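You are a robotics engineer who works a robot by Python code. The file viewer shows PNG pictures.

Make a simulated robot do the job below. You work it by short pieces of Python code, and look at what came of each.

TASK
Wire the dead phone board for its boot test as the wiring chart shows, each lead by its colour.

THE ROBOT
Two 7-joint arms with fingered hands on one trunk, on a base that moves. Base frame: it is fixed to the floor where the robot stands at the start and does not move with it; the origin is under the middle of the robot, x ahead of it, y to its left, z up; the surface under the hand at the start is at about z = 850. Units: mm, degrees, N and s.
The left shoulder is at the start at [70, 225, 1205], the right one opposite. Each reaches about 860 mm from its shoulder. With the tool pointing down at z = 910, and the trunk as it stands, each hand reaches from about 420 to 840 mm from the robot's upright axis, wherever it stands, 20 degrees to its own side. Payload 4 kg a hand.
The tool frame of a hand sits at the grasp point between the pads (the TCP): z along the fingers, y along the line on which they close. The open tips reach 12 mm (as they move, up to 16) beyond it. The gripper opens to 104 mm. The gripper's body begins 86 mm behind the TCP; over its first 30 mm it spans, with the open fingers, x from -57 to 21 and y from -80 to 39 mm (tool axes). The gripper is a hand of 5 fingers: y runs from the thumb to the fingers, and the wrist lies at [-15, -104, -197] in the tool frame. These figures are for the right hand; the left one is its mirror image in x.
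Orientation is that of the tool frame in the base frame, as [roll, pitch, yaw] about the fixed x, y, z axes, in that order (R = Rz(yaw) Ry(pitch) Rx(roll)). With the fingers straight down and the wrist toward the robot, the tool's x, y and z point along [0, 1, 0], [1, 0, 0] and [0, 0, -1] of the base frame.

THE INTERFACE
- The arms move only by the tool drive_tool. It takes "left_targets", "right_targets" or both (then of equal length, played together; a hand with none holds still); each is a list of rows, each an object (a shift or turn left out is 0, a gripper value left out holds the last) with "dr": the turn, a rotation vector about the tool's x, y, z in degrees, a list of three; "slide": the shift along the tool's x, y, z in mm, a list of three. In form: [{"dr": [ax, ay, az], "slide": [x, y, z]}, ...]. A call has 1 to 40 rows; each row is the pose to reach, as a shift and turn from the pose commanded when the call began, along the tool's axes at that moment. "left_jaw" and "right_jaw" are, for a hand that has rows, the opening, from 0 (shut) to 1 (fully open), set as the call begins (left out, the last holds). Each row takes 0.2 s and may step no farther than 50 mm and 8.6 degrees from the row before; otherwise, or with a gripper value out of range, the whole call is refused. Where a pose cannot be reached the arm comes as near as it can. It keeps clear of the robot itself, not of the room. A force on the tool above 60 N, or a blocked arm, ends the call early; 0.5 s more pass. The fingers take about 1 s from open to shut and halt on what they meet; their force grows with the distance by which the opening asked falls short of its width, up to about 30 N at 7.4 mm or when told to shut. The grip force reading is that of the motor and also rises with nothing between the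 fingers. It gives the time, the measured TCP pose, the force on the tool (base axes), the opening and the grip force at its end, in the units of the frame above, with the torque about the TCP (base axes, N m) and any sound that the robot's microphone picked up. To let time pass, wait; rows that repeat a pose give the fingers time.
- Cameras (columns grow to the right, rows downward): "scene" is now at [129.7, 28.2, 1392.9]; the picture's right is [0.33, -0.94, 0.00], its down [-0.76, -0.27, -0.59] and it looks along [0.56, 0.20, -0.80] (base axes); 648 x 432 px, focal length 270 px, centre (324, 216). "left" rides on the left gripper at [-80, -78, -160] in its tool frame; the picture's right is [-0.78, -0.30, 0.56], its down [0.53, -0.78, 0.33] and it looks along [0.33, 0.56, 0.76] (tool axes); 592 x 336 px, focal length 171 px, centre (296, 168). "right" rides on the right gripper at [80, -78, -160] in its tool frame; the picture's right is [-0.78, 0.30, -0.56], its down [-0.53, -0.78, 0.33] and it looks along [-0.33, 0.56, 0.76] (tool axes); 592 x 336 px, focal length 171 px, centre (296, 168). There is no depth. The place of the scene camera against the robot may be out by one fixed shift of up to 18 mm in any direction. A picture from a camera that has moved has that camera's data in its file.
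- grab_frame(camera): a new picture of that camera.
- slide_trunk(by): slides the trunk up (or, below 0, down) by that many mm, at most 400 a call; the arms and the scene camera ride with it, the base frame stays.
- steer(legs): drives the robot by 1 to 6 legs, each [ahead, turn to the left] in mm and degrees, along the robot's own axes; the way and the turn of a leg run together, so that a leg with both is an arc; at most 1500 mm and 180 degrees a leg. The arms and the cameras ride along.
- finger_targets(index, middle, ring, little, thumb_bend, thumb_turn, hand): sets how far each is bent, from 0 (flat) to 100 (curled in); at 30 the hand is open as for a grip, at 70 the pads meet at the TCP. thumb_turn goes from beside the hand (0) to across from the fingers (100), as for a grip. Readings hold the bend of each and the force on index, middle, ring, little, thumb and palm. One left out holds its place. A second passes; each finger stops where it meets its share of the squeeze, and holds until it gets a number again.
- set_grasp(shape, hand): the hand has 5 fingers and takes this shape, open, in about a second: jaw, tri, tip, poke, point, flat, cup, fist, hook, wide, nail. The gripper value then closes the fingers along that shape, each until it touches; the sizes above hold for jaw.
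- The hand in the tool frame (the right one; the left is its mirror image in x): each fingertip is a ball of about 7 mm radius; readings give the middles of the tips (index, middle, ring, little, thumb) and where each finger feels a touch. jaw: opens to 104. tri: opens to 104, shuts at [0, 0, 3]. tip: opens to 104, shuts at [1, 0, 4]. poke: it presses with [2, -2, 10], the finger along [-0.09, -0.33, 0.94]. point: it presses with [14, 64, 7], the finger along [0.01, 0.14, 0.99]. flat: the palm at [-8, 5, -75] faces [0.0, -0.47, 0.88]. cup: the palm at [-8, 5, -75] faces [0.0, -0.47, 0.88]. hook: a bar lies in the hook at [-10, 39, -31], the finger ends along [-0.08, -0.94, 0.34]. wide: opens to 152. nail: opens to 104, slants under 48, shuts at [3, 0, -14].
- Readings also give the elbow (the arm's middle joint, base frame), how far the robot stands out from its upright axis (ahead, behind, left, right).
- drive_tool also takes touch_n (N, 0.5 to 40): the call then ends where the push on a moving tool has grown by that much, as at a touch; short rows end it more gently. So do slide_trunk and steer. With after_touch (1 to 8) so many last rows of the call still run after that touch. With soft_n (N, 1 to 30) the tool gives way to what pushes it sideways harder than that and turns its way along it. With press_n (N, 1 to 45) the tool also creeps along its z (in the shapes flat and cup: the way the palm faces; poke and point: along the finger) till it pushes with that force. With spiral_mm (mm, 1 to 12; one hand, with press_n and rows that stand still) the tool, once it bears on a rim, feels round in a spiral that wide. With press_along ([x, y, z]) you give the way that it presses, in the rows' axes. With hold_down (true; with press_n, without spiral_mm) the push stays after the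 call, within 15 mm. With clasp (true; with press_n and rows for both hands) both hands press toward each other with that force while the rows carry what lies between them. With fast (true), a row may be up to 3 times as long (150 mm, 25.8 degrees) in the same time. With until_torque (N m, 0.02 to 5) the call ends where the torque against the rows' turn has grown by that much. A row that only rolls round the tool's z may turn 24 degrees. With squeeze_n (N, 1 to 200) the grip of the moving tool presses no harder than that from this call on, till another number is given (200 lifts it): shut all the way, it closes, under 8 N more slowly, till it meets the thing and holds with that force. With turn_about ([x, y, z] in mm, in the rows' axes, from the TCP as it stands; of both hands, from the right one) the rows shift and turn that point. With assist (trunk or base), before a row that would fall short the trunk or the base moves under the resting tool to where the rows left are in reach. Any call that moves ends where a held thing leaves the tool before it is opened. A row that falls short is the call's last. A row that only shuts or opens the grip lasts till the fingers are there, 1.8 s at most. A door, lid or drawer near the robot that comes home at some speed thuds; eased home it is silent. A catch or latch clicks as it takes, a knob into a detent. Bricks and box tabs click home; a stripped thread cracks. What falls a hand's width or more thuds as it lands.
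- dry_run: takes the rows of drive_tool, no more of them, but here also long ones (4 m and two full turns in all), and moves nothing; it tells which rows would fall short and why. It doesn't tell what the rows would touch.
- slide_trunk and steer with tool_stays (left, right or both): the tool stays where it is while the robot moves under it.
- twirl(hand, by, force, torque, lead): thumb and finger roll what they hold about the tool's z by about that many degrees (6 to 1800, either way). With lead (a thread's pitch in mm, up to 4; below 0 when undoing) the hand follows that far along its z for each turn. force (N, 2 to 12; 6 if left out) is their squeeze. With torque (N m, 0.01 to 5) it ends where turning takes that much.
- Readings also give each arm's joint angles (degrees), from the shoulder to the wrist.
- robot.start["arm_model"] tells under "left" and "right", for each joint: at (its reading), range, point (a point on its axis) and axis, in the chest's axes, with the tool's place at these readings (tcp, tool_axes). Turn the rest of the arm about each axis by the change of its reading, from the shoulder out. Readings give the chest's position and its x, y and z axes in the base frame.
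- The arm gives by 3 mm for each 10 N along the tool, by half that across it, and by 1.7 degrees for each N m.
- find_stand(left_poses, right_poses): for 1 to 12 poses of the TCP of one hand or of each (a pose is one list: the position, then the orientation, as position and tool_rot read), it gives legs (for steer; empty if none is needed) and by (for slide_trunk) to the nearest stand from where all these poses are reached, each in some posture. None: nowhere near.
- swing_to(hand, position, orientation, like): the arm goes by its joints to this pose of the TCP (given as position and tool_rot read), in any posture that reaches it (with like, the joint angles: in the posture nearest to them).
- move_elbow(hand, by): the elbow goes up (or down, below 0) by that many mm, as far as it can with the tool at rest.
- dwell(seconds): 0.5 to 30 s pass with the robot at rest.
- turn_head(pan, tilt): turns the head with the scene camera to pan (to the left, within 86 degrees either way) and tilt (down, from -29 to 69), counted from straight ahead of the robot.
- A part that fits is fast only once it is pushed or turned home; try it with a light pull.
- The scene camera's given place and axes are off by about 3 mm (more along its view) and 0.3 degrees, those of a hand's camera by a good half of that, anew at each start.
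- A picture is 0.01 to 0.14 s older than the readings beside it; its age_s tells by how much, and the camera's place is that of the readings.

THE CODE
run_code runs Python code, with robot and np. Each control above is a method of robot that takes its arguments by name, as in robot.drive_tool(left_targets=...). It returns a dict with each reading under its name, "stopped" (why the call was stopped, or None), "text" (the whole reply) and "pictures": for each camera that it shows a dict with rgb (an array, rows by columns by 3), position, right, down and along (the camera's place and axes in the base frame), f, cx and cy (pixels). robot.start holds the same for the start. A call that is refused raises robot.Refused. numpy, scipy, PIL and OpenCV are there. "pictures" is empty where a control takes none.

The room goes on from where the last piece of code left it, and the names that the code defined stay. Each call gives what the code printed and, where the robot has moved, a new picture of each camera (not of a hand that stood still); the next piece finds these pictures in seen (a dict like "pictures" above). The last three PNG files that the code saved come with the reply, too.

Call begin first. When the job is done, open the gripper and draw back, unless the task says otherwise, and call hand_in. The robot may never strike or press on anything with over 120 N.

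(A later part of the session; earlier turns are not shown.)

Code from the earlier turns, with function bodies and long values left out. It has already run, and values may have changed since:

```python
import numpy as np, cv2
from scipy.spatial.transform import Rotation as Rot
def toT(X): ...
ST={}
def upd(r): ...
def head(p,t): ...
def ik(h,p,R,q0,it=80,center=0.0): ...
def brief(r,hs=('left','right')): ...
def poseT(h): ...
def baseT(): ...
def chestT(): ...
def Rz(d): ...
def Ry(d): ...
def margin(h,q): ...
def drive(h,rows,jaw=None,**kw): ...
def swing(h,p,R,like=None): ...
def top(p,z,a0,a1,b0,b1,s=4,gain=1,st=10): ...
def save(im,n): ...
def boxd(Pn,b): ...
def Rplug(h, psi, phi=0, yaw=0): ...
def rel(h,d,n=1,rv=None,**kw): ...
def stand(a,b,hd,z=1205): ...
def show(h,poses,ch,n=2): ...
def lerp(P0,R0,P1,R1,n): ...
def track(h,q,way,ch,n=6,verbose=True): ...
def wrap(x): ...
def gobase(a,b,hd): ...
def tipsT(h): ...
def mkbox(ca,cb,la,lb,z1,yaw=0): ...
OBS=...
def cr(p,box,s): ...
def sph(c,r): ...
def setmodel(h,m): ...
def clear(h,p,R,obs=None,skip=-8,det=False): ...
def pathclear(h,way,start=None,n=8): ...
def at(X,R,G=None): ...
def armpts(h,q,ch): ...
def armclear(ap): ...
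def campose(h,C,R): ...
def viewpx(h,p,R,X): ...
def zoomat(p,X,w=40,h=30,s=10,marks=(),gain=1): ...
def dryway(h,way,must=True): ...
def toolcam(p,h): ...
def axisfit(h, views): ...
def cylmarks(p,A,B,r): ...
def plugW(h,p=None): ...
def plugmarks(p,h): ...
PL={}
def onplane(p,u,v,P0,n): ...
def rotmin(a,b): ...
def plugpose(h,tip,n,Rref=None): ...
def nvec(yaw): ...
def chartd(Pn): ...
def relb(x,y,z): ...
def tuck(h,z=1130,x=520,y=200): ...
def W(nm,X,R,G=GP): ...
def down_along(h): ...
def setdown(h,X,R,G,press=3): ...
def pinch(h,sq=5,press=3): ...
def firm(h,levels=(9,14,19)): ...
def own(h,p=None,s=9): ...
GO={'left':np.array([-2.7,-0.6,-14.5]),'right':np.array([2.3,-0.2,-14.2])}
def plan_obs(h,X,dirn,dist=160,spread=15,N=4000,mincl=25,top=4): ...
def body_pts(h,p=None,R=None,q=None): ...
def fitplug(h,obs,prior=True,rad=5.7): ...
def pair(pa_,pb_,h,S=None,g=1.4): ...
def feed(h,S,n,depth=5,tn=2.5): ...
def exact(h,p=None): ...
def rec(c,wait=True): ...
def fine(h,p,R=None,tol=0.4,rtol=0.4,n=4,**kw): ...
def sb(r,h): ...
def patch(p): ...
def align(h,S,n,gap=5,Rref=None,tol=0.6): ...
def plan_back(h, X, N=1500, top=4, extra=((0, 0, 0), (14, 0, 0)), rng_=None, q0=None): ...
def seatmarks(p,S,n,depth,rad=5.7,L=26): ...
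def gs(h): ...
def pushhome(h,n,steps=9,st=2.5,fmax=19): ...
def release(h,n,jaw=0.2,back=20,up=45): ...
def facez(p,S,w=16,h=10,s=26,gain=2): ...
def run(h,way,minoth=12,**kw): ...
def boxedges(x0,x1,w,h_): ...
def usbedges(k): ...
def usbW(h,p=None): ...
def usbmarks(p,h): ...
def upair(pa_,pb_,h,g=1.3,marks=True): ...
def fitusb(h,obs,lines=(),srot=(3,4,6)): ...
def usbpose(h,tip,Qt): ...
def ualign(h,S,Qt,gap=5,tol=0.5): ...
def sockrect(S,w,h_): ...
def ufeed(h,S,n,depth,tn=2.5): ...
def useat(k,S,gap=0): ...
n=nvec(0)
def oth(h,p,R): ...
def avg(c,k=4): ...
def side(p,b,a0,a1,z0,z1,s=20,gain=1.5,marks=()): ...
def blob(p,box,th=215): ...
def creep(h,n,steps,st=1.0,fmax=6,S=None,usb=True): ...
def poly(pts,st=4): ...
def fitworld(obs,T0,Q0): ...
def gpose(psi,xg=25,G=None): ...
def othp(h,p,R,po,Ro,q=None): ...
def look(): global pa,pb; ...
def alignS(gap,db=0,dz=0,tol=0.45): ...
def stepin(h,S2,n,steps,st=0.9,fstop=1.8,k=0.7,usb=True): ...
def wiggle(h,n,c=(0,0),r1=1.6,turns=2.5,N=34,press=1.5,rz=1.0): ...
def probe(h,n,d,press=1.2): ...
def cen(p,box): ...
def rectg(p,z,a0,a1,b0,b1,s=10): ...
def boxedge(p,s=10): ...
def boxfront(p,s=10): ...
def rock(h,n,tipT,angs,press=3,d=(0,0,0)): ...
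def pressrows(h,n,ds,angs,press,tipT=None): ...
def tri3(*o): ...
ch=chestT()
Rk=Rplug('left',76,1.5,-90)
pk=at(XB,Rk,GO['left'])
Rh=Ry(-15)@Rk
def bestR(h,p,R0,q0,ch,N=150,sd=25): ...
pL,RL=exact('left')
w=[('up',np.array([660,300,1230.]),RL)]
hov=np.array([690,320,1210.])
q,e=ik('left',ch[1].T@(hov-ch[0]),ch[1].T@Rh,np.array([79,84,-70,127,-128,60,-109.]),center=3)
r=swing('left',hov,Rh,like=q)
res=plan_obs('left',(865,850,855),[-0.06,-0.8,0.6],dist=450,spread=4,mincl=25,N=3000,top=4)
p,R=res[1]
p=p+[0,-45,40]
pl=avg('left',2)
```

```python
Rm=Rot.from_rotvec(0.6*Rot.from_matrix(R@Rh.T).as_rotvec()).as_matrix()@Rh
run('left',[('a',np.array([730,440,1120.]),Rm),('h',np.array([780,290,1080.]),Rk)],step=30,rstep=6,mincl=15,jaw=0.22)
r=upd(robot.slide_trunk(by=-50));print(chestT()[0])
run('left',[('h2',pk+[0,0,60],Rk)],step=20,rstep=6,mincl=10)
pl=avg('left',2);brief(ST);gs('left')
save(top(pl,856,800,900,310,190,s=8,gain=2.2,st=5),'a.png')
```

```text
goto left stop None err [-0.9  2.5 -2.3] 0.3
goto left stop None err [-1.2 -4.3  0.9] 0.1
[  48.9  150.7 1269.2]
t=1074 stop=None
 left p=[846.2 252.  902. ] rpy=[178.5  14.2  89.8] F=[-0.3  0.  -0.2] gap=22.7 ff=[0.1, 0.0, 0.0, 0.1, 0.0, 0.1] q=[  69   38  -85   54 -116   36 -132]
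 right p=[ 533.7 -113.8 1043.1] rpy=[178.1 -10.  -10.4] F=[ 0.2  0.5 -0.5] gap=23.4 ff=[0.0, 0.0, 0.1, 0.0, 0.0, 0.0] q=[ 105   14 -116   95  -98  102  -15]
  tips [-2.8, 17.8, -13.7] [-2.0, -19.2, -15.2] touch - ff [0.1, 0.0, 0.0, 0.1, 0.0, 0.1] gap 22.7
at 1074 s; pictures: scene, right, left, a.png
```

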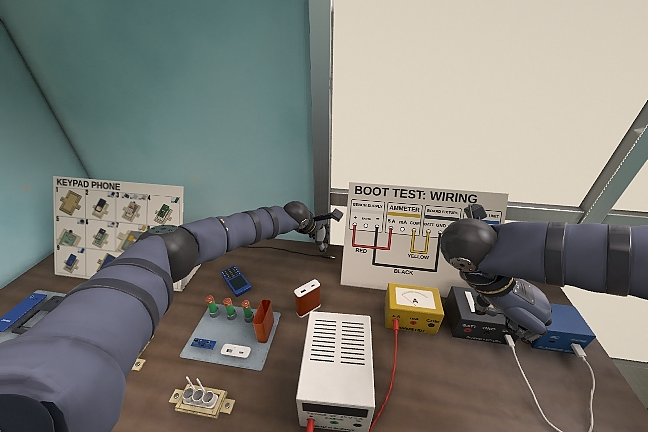

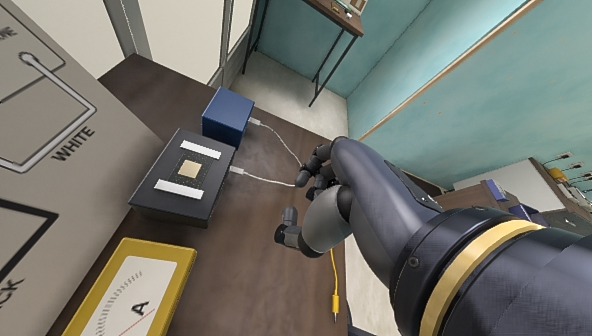

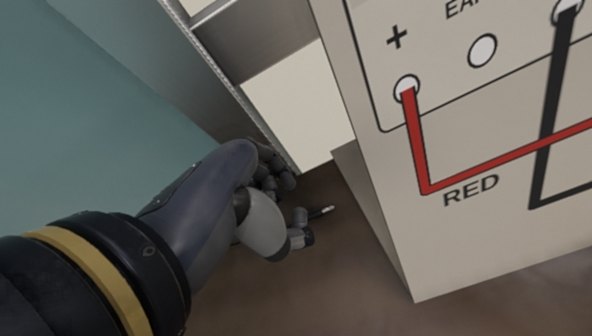

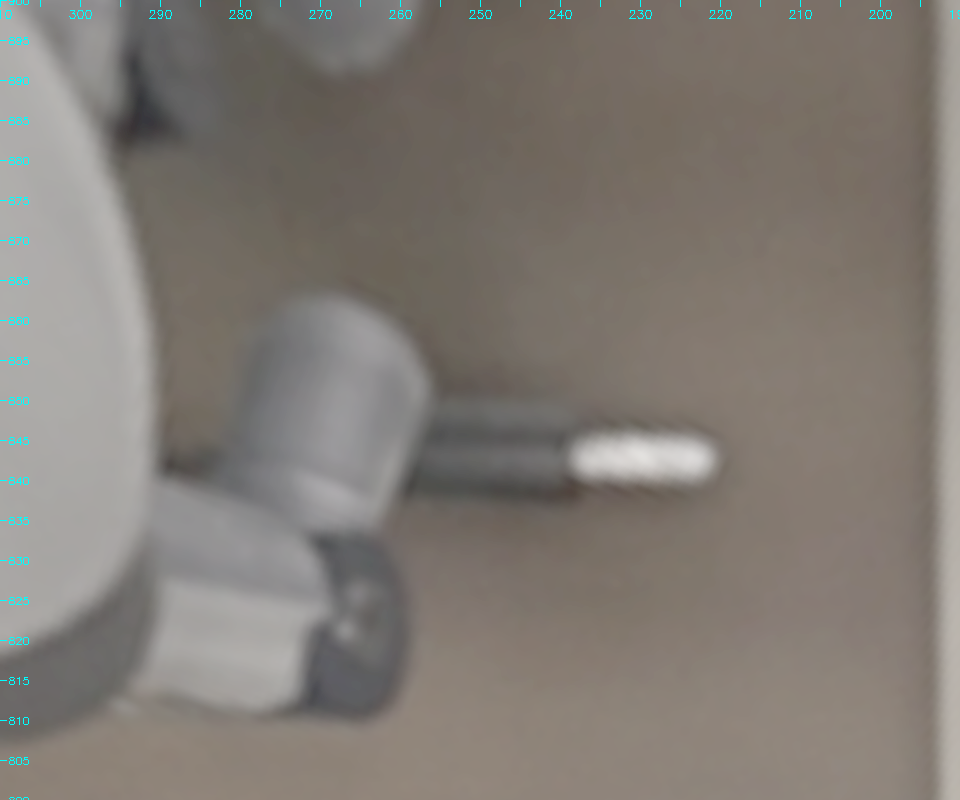

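```python
Rk=Rplug('left',80,1.5,-90)
print(clear('left',at((843.3,253,856),Rk,GO['left']),Rk,det=True))
setdown('left',(843.3,253),Rk,GO['left'],press=4)
save(own('left'),'a.png')
pinch('left',sq=5,press=3)
GRP=exact('left')
rel('left',(0,0,8),2,hold=2);gs('left')
pb=rec('left');save(own('left',pb),'b.png')
```

```text
{'tab': -3.3, 'wall': 13.3}
down (array([861.8, 252.1, 858.2]), array([824.8, 253.5, 858.7])) [0.5 1.1 3.4]
  tips [-2.8, 17.8, -13.7] [-2.0, -19.2, -15.2] touch [[2.1, -21.9, -8.0]] ff [0.0, 0.0, 0.1, 0.0, 3.8, 0.1] gap 23.0
pinch None (array([852.1, 250.7, 857.4]), array([829.7, 252.3, 858.6])) [-0.9 -0.2  2.6]
  tips [-4.5, 9.0, -13.9] [-3.4, -13.4, -15.9] touch [[-2.4, 4.2, -14.0], [-2.6, -8.7, -13.0]] ff [5.0, 0.0, 0.1, 0.0, 7.1, 0.0] gap 7.2
  tips [-4.5, 9.0, -13.9] [-1.3, -12.2, -15.2] touch [[-3.1, 4.4, -13.0], [-2.9, -6.4, -13.3]] ff [4.6, 0.1, 0.0, 0.0, 4.6, 0.0] gap 6.7
at 1085 s; pictures: scene, left, a.png, b.png
```

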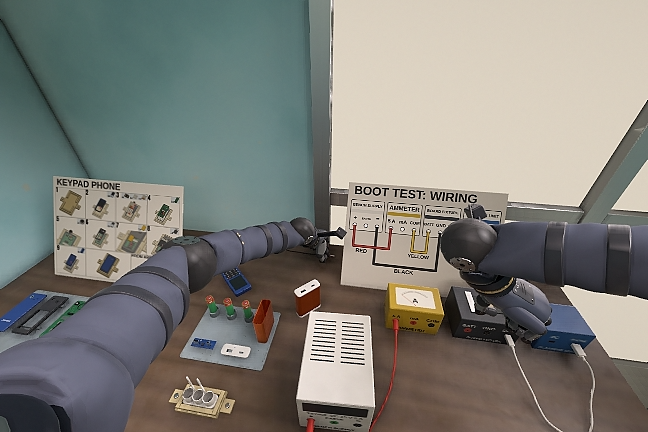

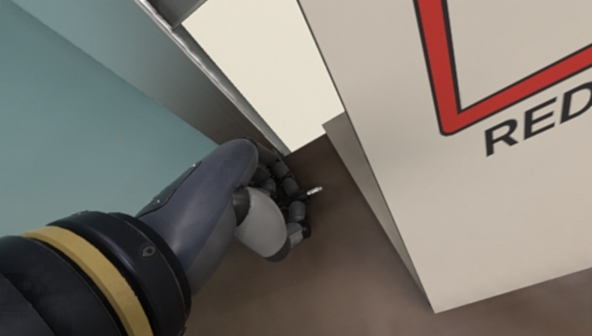

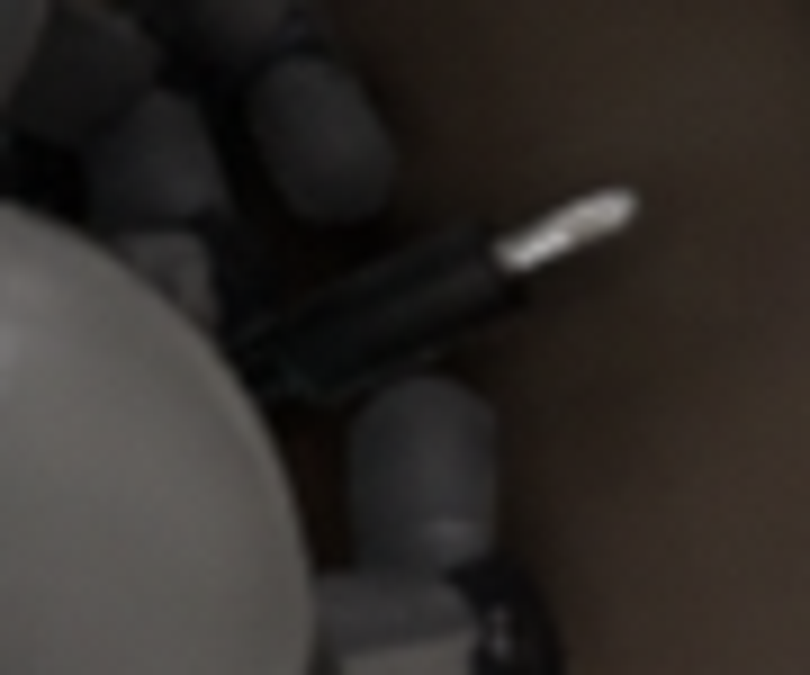

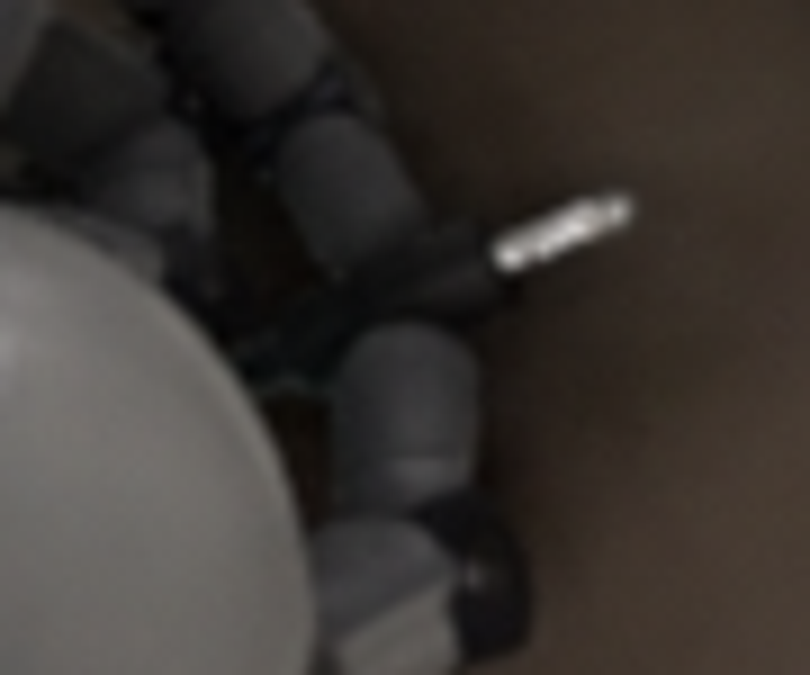

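```python
PL['left']=(GRP[1].T@(np.array([842.8,220.8,856.1])-GRP[0]),GRP[1].T@np.array([0,-1.,0]));print(PL)
drive('left',[{}]*3,jaw=0,squeeze_n=7);gs('left')
t,R=exact('left')
run('left',[('l0',t+[0,3,40],Rk)],step=8,mincl=-5);gs('left')
run('left',[('l1',np.array([842,265,1000.]),Rk),('l2',np.array([838,280,1170.]),Ry(-20)@Rk)],step=15,rstep=4,mincl=8);gs('left')
print(toT(ST['left_wrist_force']))
ps=rec('scene');pb=rec('left');save(cr(ps,(130,100,400,330),4),'a.png');save(own('left',pb),'b.png')
```

```text
{'right': (array([31.3, -2.4, -7.9]), array([1. , 0. , 0.2])), 'left': (array([-33.6,  -1. ,  -7.5]), array([-1. ,  0. ,  0.2]))}
  tips [-4.2, 8.9, -13.2] [-3.6, -12.8, -14.6] touch [[-3.5, 4.1, -12.9], [-2.9, -7.5, -13.1]] ff [6.2, 0.0, 0.1, 0.1, 6.1, 0.0] gap 5.1
  tips [-4.2, 8.9, -13.2] [-1.4, -12.6, -14.4] touch [[-3.6, 3.0, -13.2], [-3.2, -8.3, -14.5]] ff [6.4, 0.0, 0.1, 0.0, 6.3, 0.1] gap 5.1
goto left stop None err [ 0.1  1.5 -2.8] 0.2
  tips [-4.2, 8.9, -13.2] [-3.2, -12.5, -15.2] touch [[-4.6, 3.8, -13.0], [-2.8, -6.9, -13.7]] ff [6.1, 0.0, 0.1, 0.1, 6.1, 0.0] gap 5.1
[ 0.3 -0.3  0.1]
at 1095 s; pictures: scene, left, a.png, b.png
```

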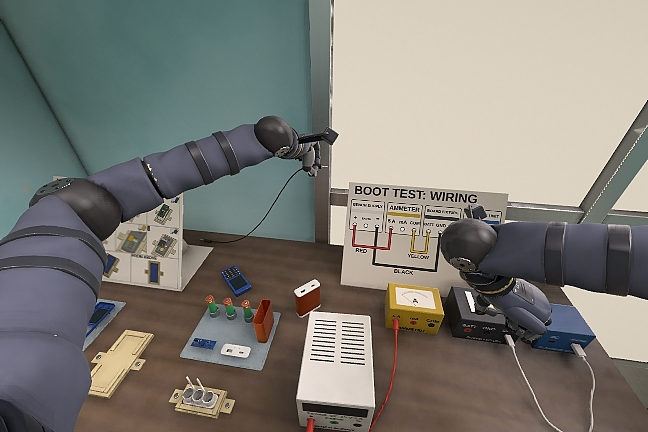

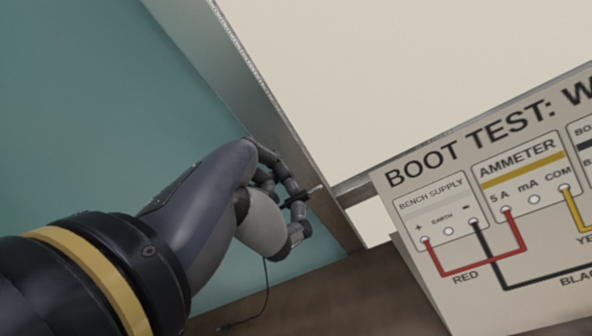

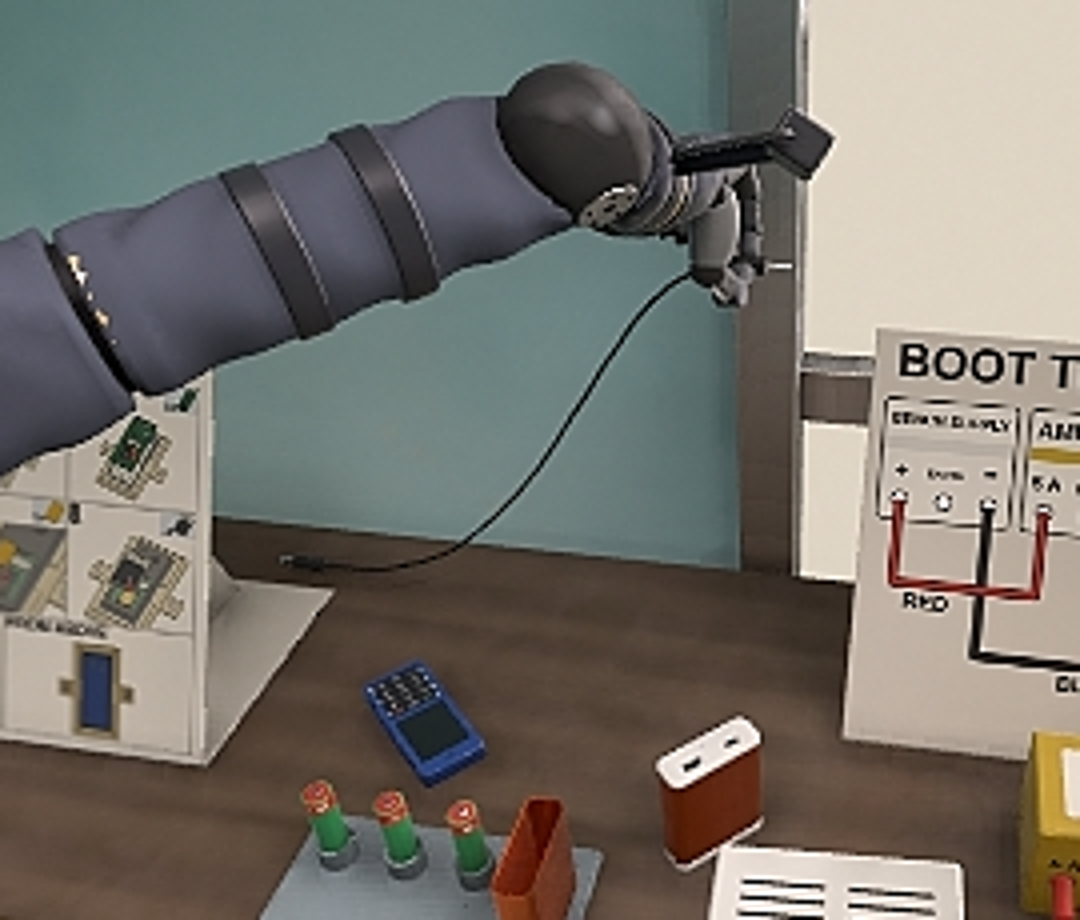

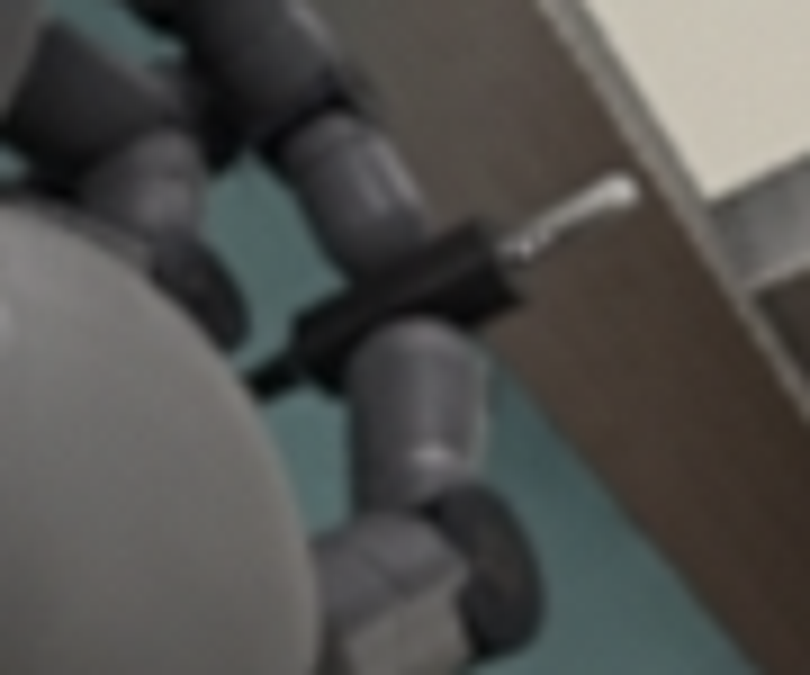

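```python
for k in range(2):r=upd(robot.slide_trunk(by=85))
print(chestT()[0],poseT('left')[0]);gs('left')
Rl=Ry(-20)@Rk
w=[('l3',np.array([832,330,1440.]),Rl),('l4',np.array([815,330,1520.]),Rl),('l5',np.array([770,320,1640.]),Rl)]
print(track('left',np.array(ST['left_joint angles']),w,chestT())[:2])
run('left',w,step=8,rstep=4,mincl=8);gs('left')
head(25,22);ps=rec('scene');save(cr(ps,(100,0,500,432),2.5),'a.png')
```

```text
[  49.2  150.1 1437. ] [ 837.   279.6 1338.2]
  tips [-4.2, 8.9, -13.2] [-3.4, -13.1, -14.3] touch [[-3.2, 4.3, -13.2], [-2.8, -8.3, -13.8]] ff [6.0, 0.0, 0.0, 0.1, 6.0, 0.1] gap 5.0
   l3 [ 103   59  -84   83 -118   58 -133] m 34 e 0.0 elb [ 430.  557. 1483.]
   l4 [ 112   56  -83   79 -112   66 -138] m 34 e 0.0 elb [ 430.  547. 1516.]
   l5 [ 127   49  -83   71 -106   78 -142] m 30 e 0.0 elb [ 422.  520. 1578.]
(np.float64(29.951392393770135), np.float64(0.00027349876247081923))
  tips [-4.2, 8.9, -13.2] [-2.0, -13.3, -15.1] touch [[-2.5, 4.4, -11.1], [-3.3, -7.6, -12.5]] ff [3.4, 0.0, 0.0, 0.0, 3.8, 0.0] gap 6.0
at 1113 s; pictures: scene, right, left, a.png
```

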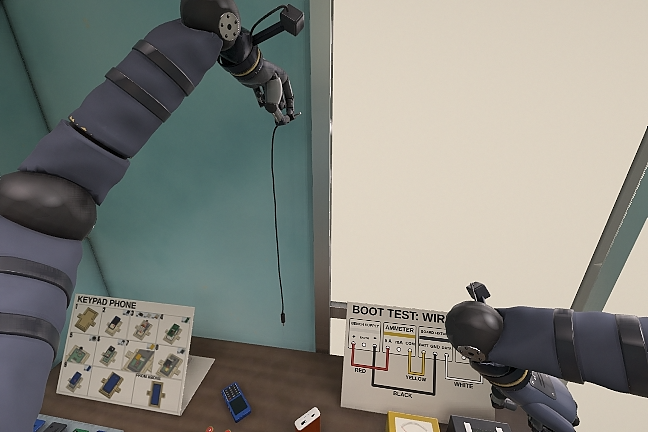

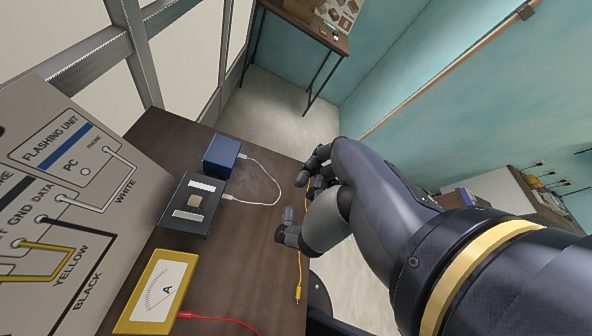

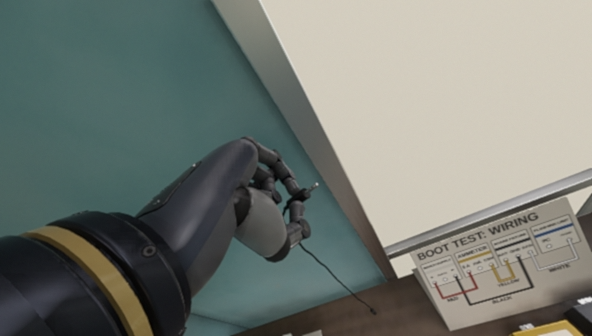

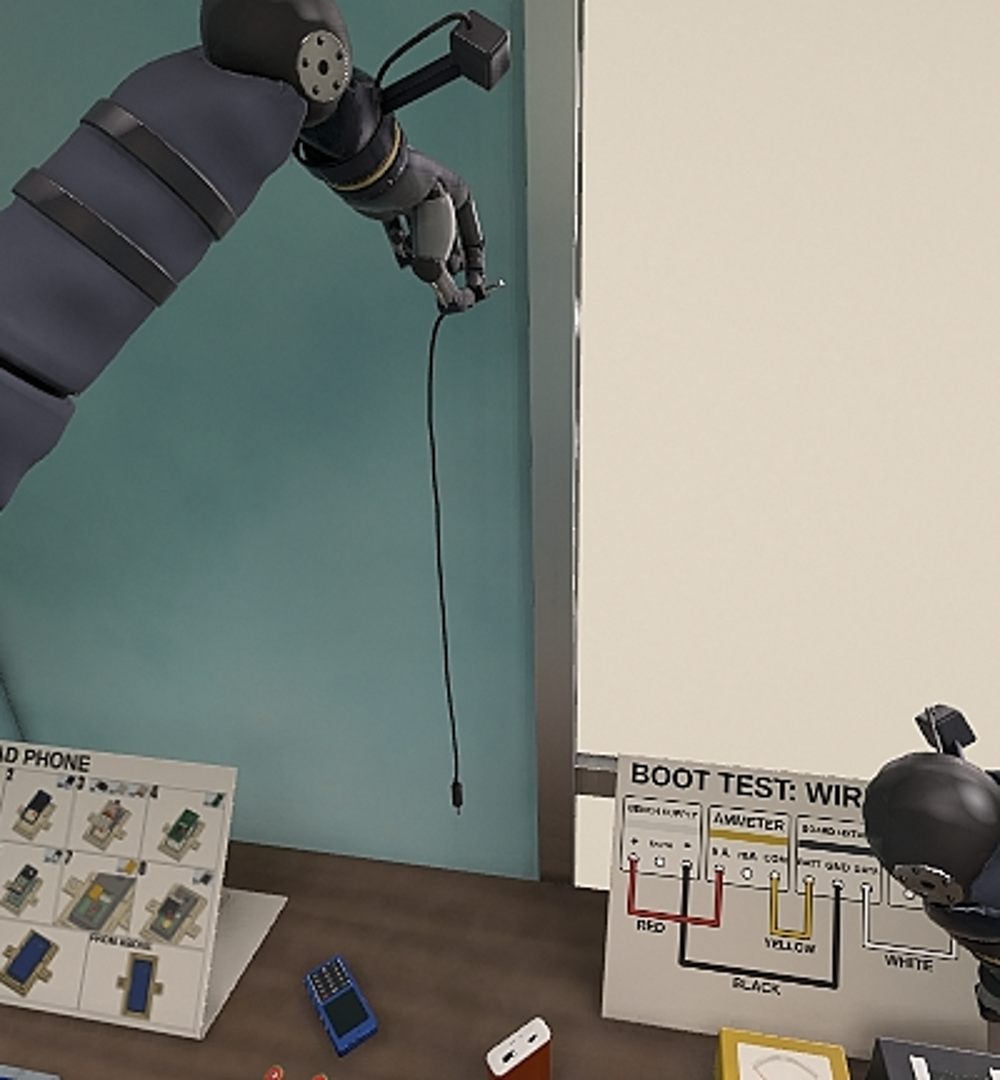

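```python
gs('left')
pL,RL=poseT('left');pR,RR=poseT('right');ch=chestT()
N=26;sm=lambda s:s*s*(3-2*s)
P2=np.array([455,-10,1610.]);rvL=np.array([0,1,0])*45.0   # about tool y
Rt=RL@Rot.from_rotvec(np.radians(rvL)).as_matrix()
if (Rt@[-1,0,0])[2]<0: rvL=-rvL;Rt=RL@Rot.from_rotvec(np.radians(rvL)).as_matrix()
dR=np.array([-110,-270,-60.]);rvR=RR.T@np.array([0,0,-25.]);RRt=Rz(-25)@RR
mL=track('left',np.array(ST['left_joint angles']),[('c',P2,Rt)],ch,n=8);mR=track('right',np.array(ST['right_joint angles']),[('r',pR+dR,RRt)],ch,n=8);print(mL[:2],mR[:2],Rt[:,2])
assert mL[0]>4 and mL[1]<1 and mR[0]>4 and mR[1]<1
Lr=[dict(slide=(RL.T@(P2-pL)*sm((i+1)/N)).tolist(),dr=(rvL*sm(min(1,(i+1)/12))).tolist()) for i in range(N)]
Rr_=[dict(slide=(RR.T@dR*sm(min(1,(i+1)/13))).tolist(),dr=(rvR*sm(min(1,(i+1)/13))).tolist()) for i in range(N)]
r=upd(robot.drive_tool(left_targets=Lr,right_targets=Rr_));brief(r);gs('left')
```

```text
tips [-4.4, 9.5, -13.2] [-2.0, -12.8, -16.3] touch [[-3.6, 3.9, -10.8], [-2.6, -6.7, -12.3]] ff [3.2, 0.0, 0.0, 0.0, 3.2, 0.0] gap 5.2
   c [ 125   32  -74  126 -121   78  -50] m 18 e 0.0 elb [ 448.  437. 1610.]
   r [  95   54 -114  100 -114  102  -20] m 13 e 0.0 elb [ 185. -389. 1448.]
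(np.float64(17.82561330373035), np.float64(0.000295108101969874)) (np.float64(12.816836631654084), np.float64(7.30267615370592e-05)) [ 0.2 -0.8 -0.5]
t=1119 stop=None
 left p=[ 452.6   -8.2 1612.2] rpy=[145.3  49.7  62. ] F=[ 0.1  0.6 -0.6] gap=4.9 ff=[2.9, 0.0, 0.0, 0.1, 3.0, 0.0] q=[ 117   30  -66  126 -124   84  -54]
 right p=[ 424.5 -383.2 1151. ] rpy=[177.9 -10.1 -35.3] F=[-0.6 -0.2 -0.1] gap=23.4 ff=[0.0, 0.0, 0.1, 0.1, 0.0, 0.1] q=[ 105   49 -130   99 -107   94  -17]
  tips [-4.3, 8.7, -12.2] [-3.1, -12.2, -14.7] touch [[-3.2, 3.2, -11.0], [-2.8, -8.4, -12.6]] ff [2.9, 0.0, 0.0, 0.1, 3.0, 0.0] gap 4.9
at 1119 s; pictures: scene, right, left
```

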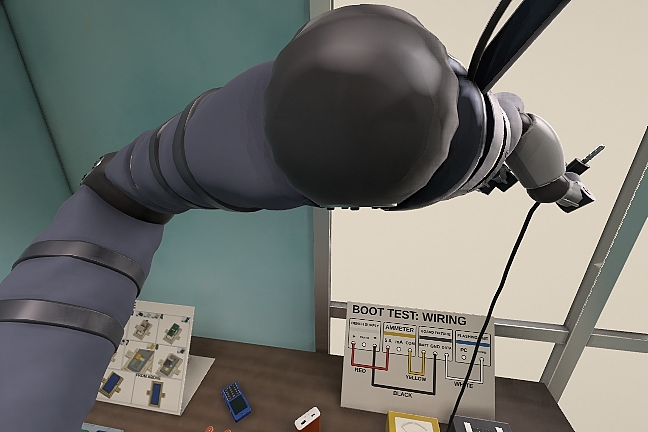

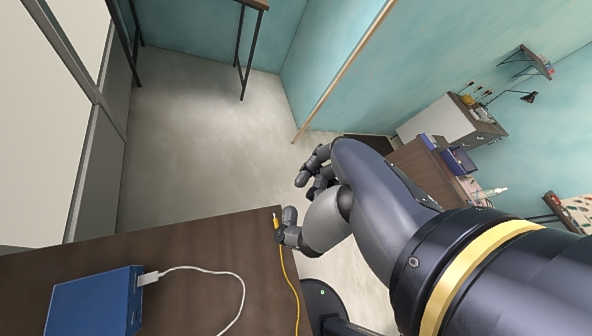

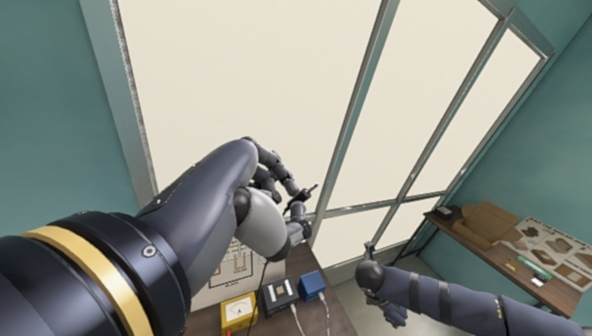

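```python
pL,RL=poseT('left');ch=chestT();ch3=(ch[0]-[0,0,140],ch[1])
Rm1=Rplug('left',50,0,-80);Rm2=Rplug('left',65,0,-60);Rm3=Rplug('left',78,1.5,-40)
w=[('t',np.array([550,-15,1435.]),RL),('a',np.array([420,-5,1290.]),RL),('b',np.array([385,-80,1180.]),Rm1),('c',np.array([410,-150,1070.]),Rm2),('d',np.array([500,-135,930.]),Rm3),('e',np.array([525,-130,880.]),Rm3)]
m=track('left',np.array(ST['left_joint angles']),w,ch3);print(m[:2])
for nm,p,R in w:print(nm,clear('left',p,R,det=True))
```

```text
t [ 112   36  -76  119 -131   67  -60] m 19 e 0.0 elb [ 475.  449. 1406.]
   a [ 118   24  -95  142 -144   85  -25] m 2 e 27.0 elb [ 474.  383. 1445.]
   b [ 122   -2 -104  127 -121   83   -3] m 2 e 15.6 elb [ 442.  240. 1468.]
   c [  98  -21 -105   91 -117  100  -13] m 2 e 0.0 elb [ 429.  133. 1335.]
   d [  66  -21  -95   56 -141  106  -31] m 2 e 17.8 elb [ 405.  139. 1174.]
   e [  62  -21  -98   48 -144   98  -34] m 2 e 21.5 elb [ 396.  142. 1155.]
(np.float64(2.0), np.float64(27.047394505535262))
t {}
a {}
b {}
c {}
d {}
e {}
at 1119 s; pictures: none, as the robot has not moved
```

```python
a0,b0,h0=baseT()
for dh in (-15,-22):
    ch3=stand(a0,b0,h0+dh,1300);RL2=Rz(dh)@RL
    Rm1=Rplug('left',50,0,-100);Rm2=Rplug('left',65,0,-90);Rm3=Rplug('left',78,1.5,-80)
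    w=[('t',np.array([560,-10,1435.]),RL2),('a',np.array([465,-5,1330.]),RL2),('b',np.array([425,-80,1200.]),Rm1),('c',np.array([440,-150,1090.]),Rm2),('d',np.array([510,-120,940.]),Rm3),('e',np.array([525,-120,880.]),Rm3)]
    m=track('left',np.array(ST['left_joint angles']),w,ch3);print(m[:2])
```

```text
t [ 101   61  -62  124 -117   58  -81] m 16 e 0.0 elb [ 515.  460. 1343.]
   a [ 102   64  -74  142 -129   59  -63] m 2 e 27.5 elb [ 510.  470. 1339.]
   b [ 103   34  -92  138 -132   82  -35] m 2 e 26.1 elb [ 549.  308. 1363.]
   c [ 105    9 -111  115 -126   82  -27] m 9 e 0.0 elb [ 515.  171. 1380.]
   d [  88    7 -119   96 -131   83  -33] m 28 e 0.0 elb [ 517.  155. 1280.]
   e [  79    7 -119   87 -138   80  -35] m 26 e 0.0 elb [ 512.  160. 1228.]
(np.float64(2.0), np.float64(27.48604825143198))
   t [  96   73  -56  125 -106   54  -92] m 14 e 0.0 elb [ 522.  460. 1324.]
   a [  98   79  -70  142 -116   48  -78] m 2 e 32.4 elb [ 504.  486. 1319.]
   b [ 107   41  -95  142 -129   84  -33] m 2 e 36.1 elb [ 564.  290. 1375.]
   c [ 106   17 -112  121 -126   86  -24] m 3 e 0.0 elb [ 535.  154. 1380.]
   d [  89   15 -121  102 -131   85  -28] m 26 e 0.0 elb [ 539.  140. 1284.]
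   e [  80   16 -120   94 -139   82  -31] m 25 e 0.0 elb [ 535.  146. 1233.]
(np.float64(2.0), np.float64(36.09205815472604))
at 1119 s; pictures: none, as the robot has not moved
```

```python
for dh in (-10,):
    ch3=stand(a0,b0,h0+dh,1437);RL2=Rz(dh)@RL
    Rm0=Rplug('left',55,-10,-100);Rm1=Rplug('left',65,0,-95);Rm2=Rplug('left',72,0,-90);Rm3=Rplug('left',78,1.5,-85)
    wA=[('t',np.array([560,-15,1435.]),RL2),('a',np.array([475,-15,1330.]),Rm0),('b',np.array([425,-80,1200.]),Rm1),('c',np.array([440,-150,1090.]),Rm2),('d',np.array([505,-110,1000.]),Rm3)]
    m=track('left',np.array(ST['left_joint angles']),wA,ch3);print(m[:2])
    print(track('left',m[2],[('e',np.array([520,-105,875.]),Rm3)],stand(a0,b0,h0+dh,1330))[:2])
```

```text
t [  77   56  -63  133 -148   57  -68] m 9 e 0.0 elb [ 504.  470. 1399.]
   a [  95   45  -82  132 -116   76  -59] m 10 e 0.0 elb [ 528.  411. 1462.]
   b [  98   15 -111  126 -137   84  -30] m 11 e 0.0 elb [ 528.  240. 1478.]
   c [  87   -2 -117   99 -137   80  -32] m 21 e 0.0 elb [ 493.  153. 1413.]
   d [  76    3 -120   86 -143   77  -39] m 21 e 0.0 elb [ 495.  181. 1347.]
(np.float64(9.16198156661875), np.float64(0.0008411777189378205))
   e [  73    4 -119   83 -146   75  -41] m 18 e 0.0 elb [ 495.  190. 1225.]
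(np.float64(18.040799104892614), np.float64(0.00025338463717672143))
at 1119 s; pictures: none, as the robot has not moved
```

```python
r=upd(robot.steer(legs=[[0,-10]]));gs('left');print(baseT())
pL,RL2=poseT('left');head(0,55)
wA=[('t0',np.array([535,-30,1510.]),RL2),('t',np.array([535,-30,1430.]),RL2),('a',np.array([470,-20,1335.]),Rm0),('b',np.array([425,-80,1200.]),Rm1),('c',np.array([440,-150,1090.]),Rm2),('d',np.array([505,-110,1000.]),Rm3)]
run('left',wA,step=16,rstep=5,mincl=10);gs('left');brief(ST)
```

```text
tips [-4.3, 8.7, -12.2] [-3.1, -12.2, -14.7] touch [[-2.4, 2.6, -10.2], [-2.9, -8.4, -12.9]] ff [3.2, 0.1, 0.1, 0.0, 3.6, 0.0] gap 4.9
[ 49.4 149.9 -25.8]
goto left stop None err [ 2.7 -0.9 -2.2] 0.3
  tips [-4.7, 9.1, -13.4] [-2.3, -12.6, -16.0] touch [[-3.7, 3.7, -12.0], [-1.5, -7.4, -12.7]] ff [3.1, 0.0, 0.1, 0.1, 3.0, 0.0] gap 5.1
t=1140 stop=None
 left p=[ 505.4 -109.7 1001. ] rpy=[178.3  11.9  95. ] F=[ 0.6 -0.8 -0.9] gap=5.1 ff=[3.1, 0.0, 0.1, 0.1, 3.0, 0.0] q=[  70    5 -112   86 -150   82  -45]
 right p=[ 330.5 -437.8 1150.3] rpy=[177.7 -10.2 -45. ] F=[ 0.  -0.2 -0.2] gap=23.4 ff=[0.1, 0.1, 0.1, 0.0, 0.1, 0.1] q=[ 105   49 -130   99 -107   94  -17]
at 1140 s; pictures: scene, right, left
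```

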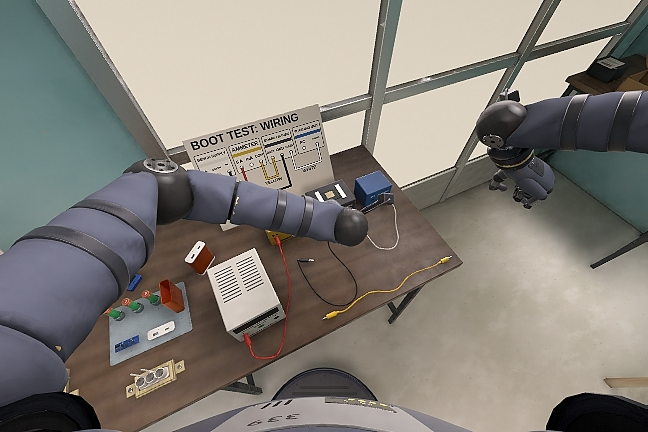

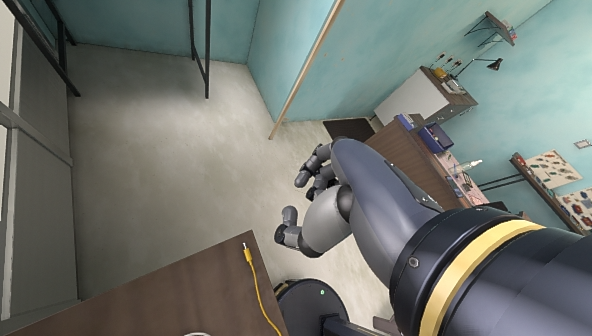

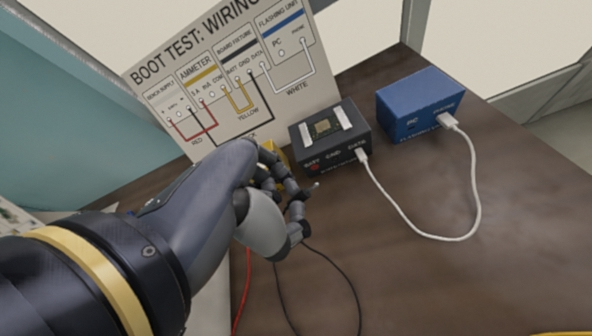

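```python
r=upd(robot.slide_trunk(by=-85))
Re=Rplug('left',80,1.5,-65)
w=[('e',np.array([528,-128,868.]),Re)];print(track('left',np.array(ST['left_joint angles']),w,chestT())[:2])
run('left',w,step=10,rstep=4,mincl=5)
r=rel('left',(0,0,-24),10,touch_n=1.5);print(r['stopped'],poseT('left')[0]);gs('left')
drive('left',[{}]*4,jaw=0.25);rel('left',(0,0,30),3);rel('left',(-10,10,110),4)
pl=rec('left');ps=rec('scene',False);save(top(ps,853,290,620,140,-440,s=2.6,gain=1.6,st=20),'a.png')
```

```text
e [  67  -10 -119   58 -135   79  -36] m 13 e 0.0 elb [ 442.  131. 1223.]
(np.float64(13.470421627108328), np.float64(0.00020441407321651178))
stopped in row 10 (left hand): the force on the tool changed by as much as was asked; the commanded pose now lies on the row's line, as far along as the tool got [ 528.4 -127.6  845.3]
  tips [-3.8, 8.0, -14.1] [-3.4, -13.0, -15.6] touch [[-3.0, 3.2, -11.4], [-2.5, -6.7, -12.4]] ff [3.7, 0.0, 0.0, 0.0, 3.5, 0.0] gap 6.0
at 1153 s; pictures: scene, right, left, a.png
```

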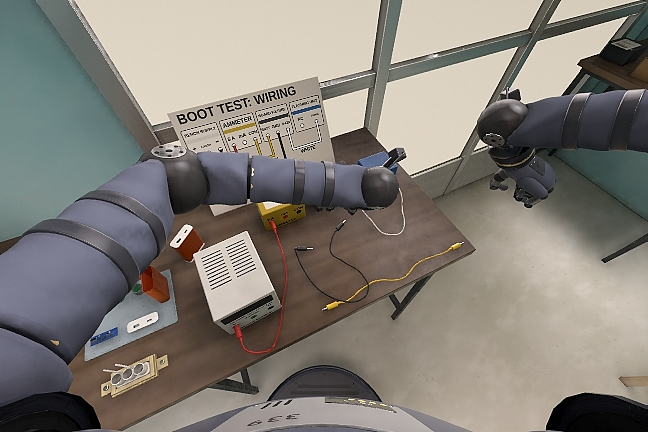

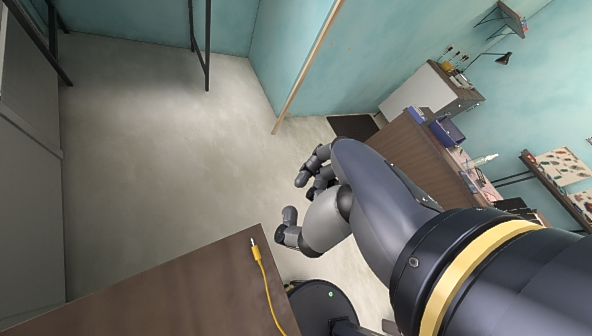

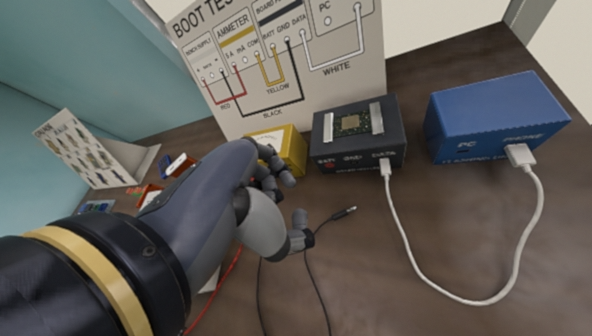

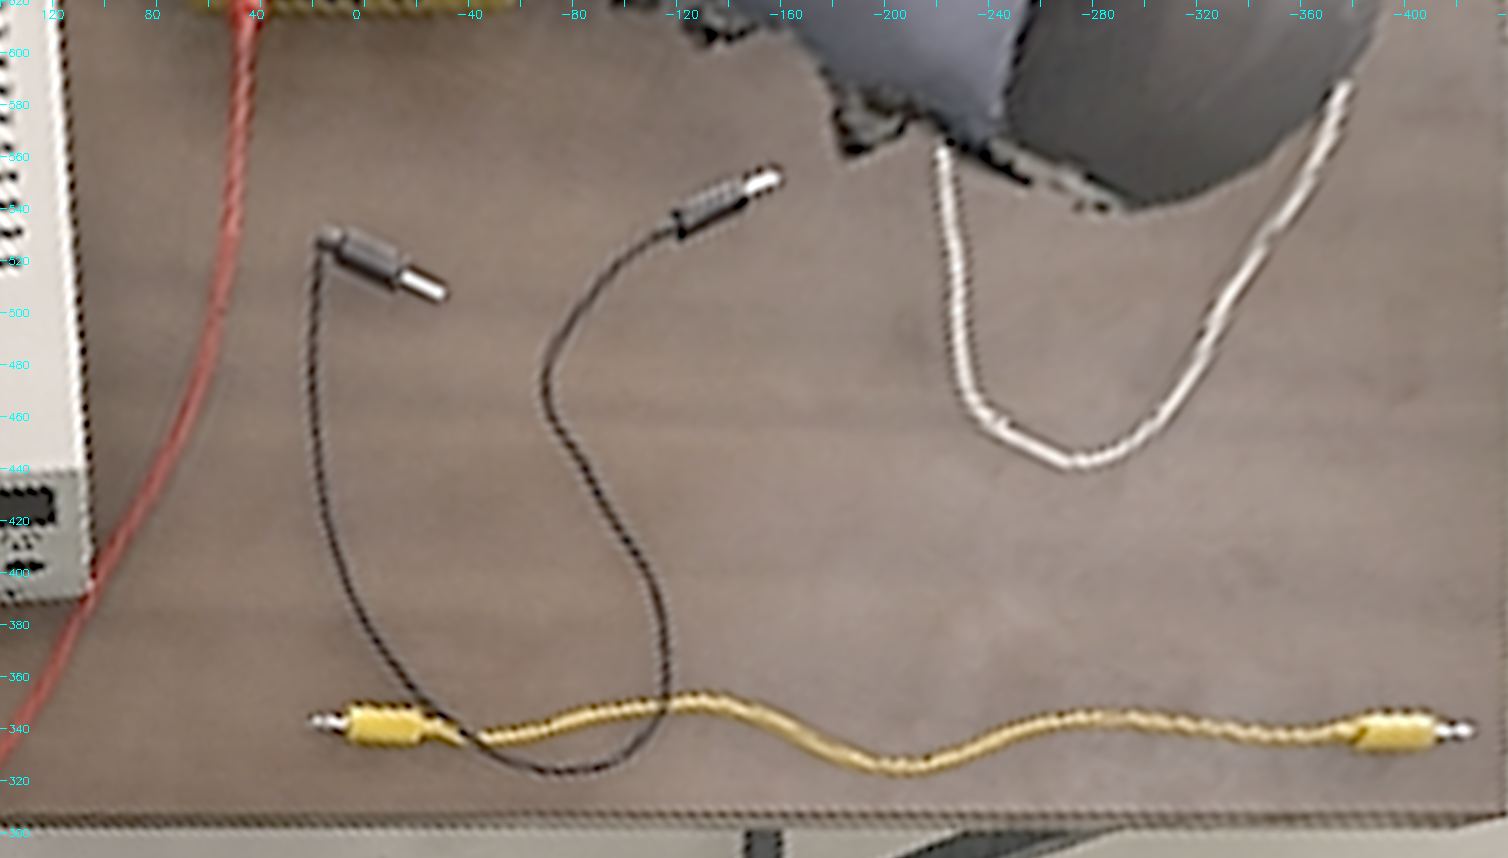

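```python
SG=np.array([613,-162.7,888.6]);SB=np.array([613,-120.3,888.6]);SC=np.array([613,-37.6,888.6])
OBS['fix']=mkbox(661,-166.5,96,137,926);OBS['clamp']=mkbox(663,-166,62,98,938)
OBS['usbC']=mkbox(583,-208.3,60,13,891.5)
def inspose(h,S,psi,phi,depth=15.5,g=31):
    R=Rplug(h,psi,phi,0);return at(S+(depth-g)*n,R,GO[h]),R
for psi in (76,82):
    for phi in (-15,-20,-25,-30,-35):
        print(psi,phi,clear('left',*inspose('left',SG,psi,phi),det=True),clear('left',*inspose('left',SG,psi,phi,-10),det=True))
out=[]
Rk=Rplug('left',80,1.5,-65);pk=at((539,-131,856),Rk,GO['left'])
way=[('up',pk+[0,0,40],Rk),('pre',)+inspose('left',SG,80,-25,-15),('in',)+inspose('left',SG,80,-25)]
for a0,b0,hd in [(a_,b_,h_) for a_ in (0,50) for b_ in (-450,-350,-250,-150) for h_ in (-15,0,15)]:
    for z in (1280,1360):
        ch=stand(a0,b0,hd,z);q,e=ik('left',ch[1].T@(pk-ch[0]),ch[1].T@Rk,np.array([75,20,-110,70,-130,75,-50.]),center=10)
        if e>1:continue
        m,e,q2=track('left',q,way,ch,n=3,verbose=False)
        if e<1:out.append((round(min(m,margin('left',q))),a0,b0,hd,z,np.round(q).astype(int).tolist(),np.round(q2).astype(int).tolist(),round(armclear(armpts('left',q2,ch)))))
for o in sorted(out,key=lambda x:-x[0])[:14]:print(o)
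```

```text
76 -15 {'fix': 5.0, 'usbC': 0.6, 'clamp': 24.0} {'usbC': 0.6}
76 -20 {'fix': 5.0, 'usbC': 3.0, 'clamp': 24.0, 'tab': 24.2} {'usbC': 3.0, 'tab': 24.2}
76 -25 {'fix': 5.0, 'usbC': 5.9, 'clamp': 24.0, 'tab': 21.6} {'usbC': 5.9, 'tab': 21.6}
76 -30 {'fix': 5.0, 'usbC': 8.9, 'clamp': 24.0, 'tab': 18.9} {'usbC': 8.9, 'tab': 18.9}
76 -35 {'fix': 5.0, 'usbC': 11.9, 'clamp': 24.0, 'tab': 16.4} {'usbC': 11.9, 'tab': 16.4}
82 -15 {'fix': 4.4, 'usbC': 0.5, 'clamp': 21.0} {'usbC': 0.5}
82 -20 {'fix': 4.4, 'usbC': 3.2, 'clamp': 21.3, 'tab': 24.2} {'usbC': 3.2, 'tab': 24.2}
82 -25 {'fix': 4.4, 'usbC': 6.1, 'clamp': 21.5, 'tab': 21.8} {'usbC': 6.1, 'tab': 21.8}
82 -30 {'fix': 4.4, 'usbC': 9.1, 'clamp': 21.7, 'tab': 19.2} {'usbC': 9.1, 'tab': 19.2}
82 -35 {'fix': 4.4, 'usbC': 12.1, 'clamp': 21.7, 'tab': 16.6} {'usbC': 12.1, 'tab': 16.6}
(14, 0, -150, 0, 1280, [74, 14, -116, 91, -150, 73, -50], [77, 1, -106, 60, -107, 77, -20], 126)
(13, 50, -150, 0, 1280, [74, 14, -119, 100, -151, 79, -42], [78, 5, -108, 75, -108, 78, -9], 126)
(11, 0, -250, 15, 1280, [71, 12, -111, 86, -153, 64, -66], [75, -7, -104, 51, -109, 75, -35], 126)
(10, 0, -450, 15, 1280, [60, 39, -92, 88, -154, 50, -92], [76, 18, -101, 61, -110, 70, -49], 126)
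(10, 0, -150, -15, 1280, [71, 33, -113, 104, -154, 80, -44], [78, 25, -105, 80, -110, 78, -8], 126)
(8, 0, -350, 15, 1280, [66, 28, -102, 90, -156, 58, -77], [77, 7, -104, 60, -110, 73, -40], 126)
(8, 50, -150, -15, 1280, [72, 32, -118, 111, -156, 86, -36], [78, 27, -107, 91, -112, 80, 1], 126)
(7, 0, -150, 0, 1360, [64, 10, -117, 78, -157, 67, -49], [67, -4, -105, 46, -113, 71, -25], 126)
(7, 50, -250, 15, 1280, [70, 16, -113, 97, -157, 70, -60], [77, 0, -107, 69, -110, 76, -24], 126)
(7, 50, -150, 15, 1280, [73, -2, -118, 88, -150, 73, -53], [75, -16, -106, 54, -109, 78, -23], 126)
(6, 0, -250, 0, 1280, [67, 32, -107, 100, -158, 71, -60], [78, 17, -105, 73, -110, 76, -22], 126)
(5, 50, -150, 0, 1360, [64, 11, -120, 87, -159, 73, -43], [68, 2, -107, 63, -116, 73, -13], 126)
(4, 0, -450, 0, 1280, [46, 60, -78, 101, -160, 52, -86], [71, 43, -95, 80, -116, 73, -41], 126)
(4, 0, -250, 15, 1360, [61, 8, -112, 73, -160, 57, -64], [65, -13, -104, 33, -114, 67, -42], 126)
at 1153 s; pictures: none, as the robot has not moved
```

```python
out=[]
way=[('up',pk+[0,0,40],Rk),('pre',)+inspose('left',SG,80,-28,-15),('in',)+inspose('left',SG,80,-28)]
for a0,b0,hd in [(a_,b_,h_) for a_ in (-30,20) for b_ in (-250,-150,-50) for h_ in (-20,-10,0)]:
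    for z in (1160,1230):
        ch=stand(a0,b0,hd,z);q,e=ik('left',ch[1].T@(pk-ch[0]),ch[1].T@Rk,np.array([80,20,-115,80,-140,75,-50.]),center=10)
        if e>1:continue
        m,e,q2=track('left',q,way,ch,n=3,verbose=False)
        if e<1:out.append((round(min(m,margin('left',q))),a0,b0,hd,z,np.round(q).astype(int).tolist(),np.round(q2).astype(int).tolist(),round(armclear(armpts('left',q2,ch)))))
for o in sorted(out,key=lambda x:-x[0])[:16]:print(o)
```

```text
(29, 20, -50, -10, 1160, [93, 10, -117, 102, -128, 84, -39], [92, 6, -105, 73, -94, 84, -7], 127)
(28, -30, -50, -20, 1160, [91, 25, -115, 103, -132, 84, -43], [91, 19, -104, 73, -96, 84, -10], 125)
(28, 20, -150, 0, 1160, [91, 17, -115, 108, -136, 81, -48], [92, 8, -105, 77, -96, 82, -14], 127)
(27, -30, -150, 0, 1160, [89, 16, -112, 98, -135, 76, -56], [90, 4, -103, 62, -96, 82, -25], 127)
(27, 20, -50, -10, 1230, [83, 9, -119, 96, -137, 82, -38], [83, 5, -105, 68, -101, 80, -7], 127)
(26, -30, -150, -10, 1160, [88, 30, -111, 107, -138, 81, -53], [91, 20, -104, 76, -97, 83, -17], 127)
(26, 20, -50, -20, 1160, [93, 23, -118, 111, -130, 88, -34], [92, 21, -105, 85, -95, 84, 0], 127)
(25, -30, -50, -20, 1230, [82, 23, -116, 97, -139, 81, -41], [83, 17, -103, 69, -102, 80, -10], 127)
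(25, -30, -50, -10, 1160, [91, 12, -115, 93, -129, 80, -48], [89, 2, -103, 58, -95, 84, -18], 122)
(25, 20, -150, -10, 1160, [89, 30, -115, 116, -138, 86, -44], [92, 23, -105, 89, -98, 83, -7], 127)
(25, 20, -50, -20, 1230, [83, 21, -120, 105, -139, 85, -33], [84, 20, -105, 81, -102, 80, 0], 127)
(23, -30, -50, -10, 1230, [82, 10, -116, 87, -137, 77, -47], [81, 0, -103, 53, -101, 79, -19], 127)
(22, -30, -250, 0, 1160, [83, 35, -105, 106, -142, 75, -66], [90, 19, -103, 75, -98, 81, -27], 127)
(22, -30, -150, -20, 1160, [83, 46, -107, 116, -142, 86, -51], [90, 36, -102, 88, -100, 85, -11], 123)
(21, -30, -150, 0, 1230, [80, 15, -113, 91, -143, 73, -55], [82, 2, -103, 57, -102, 78, -25], 127)
(19, 20, -250, 0, 1160, [83, 37, -107, 117, -145, 81, -60], [92, 24, -104, 89, -100, 82, -18], 127)
at 1153 s; pictures: none, as the robot has not moved
```

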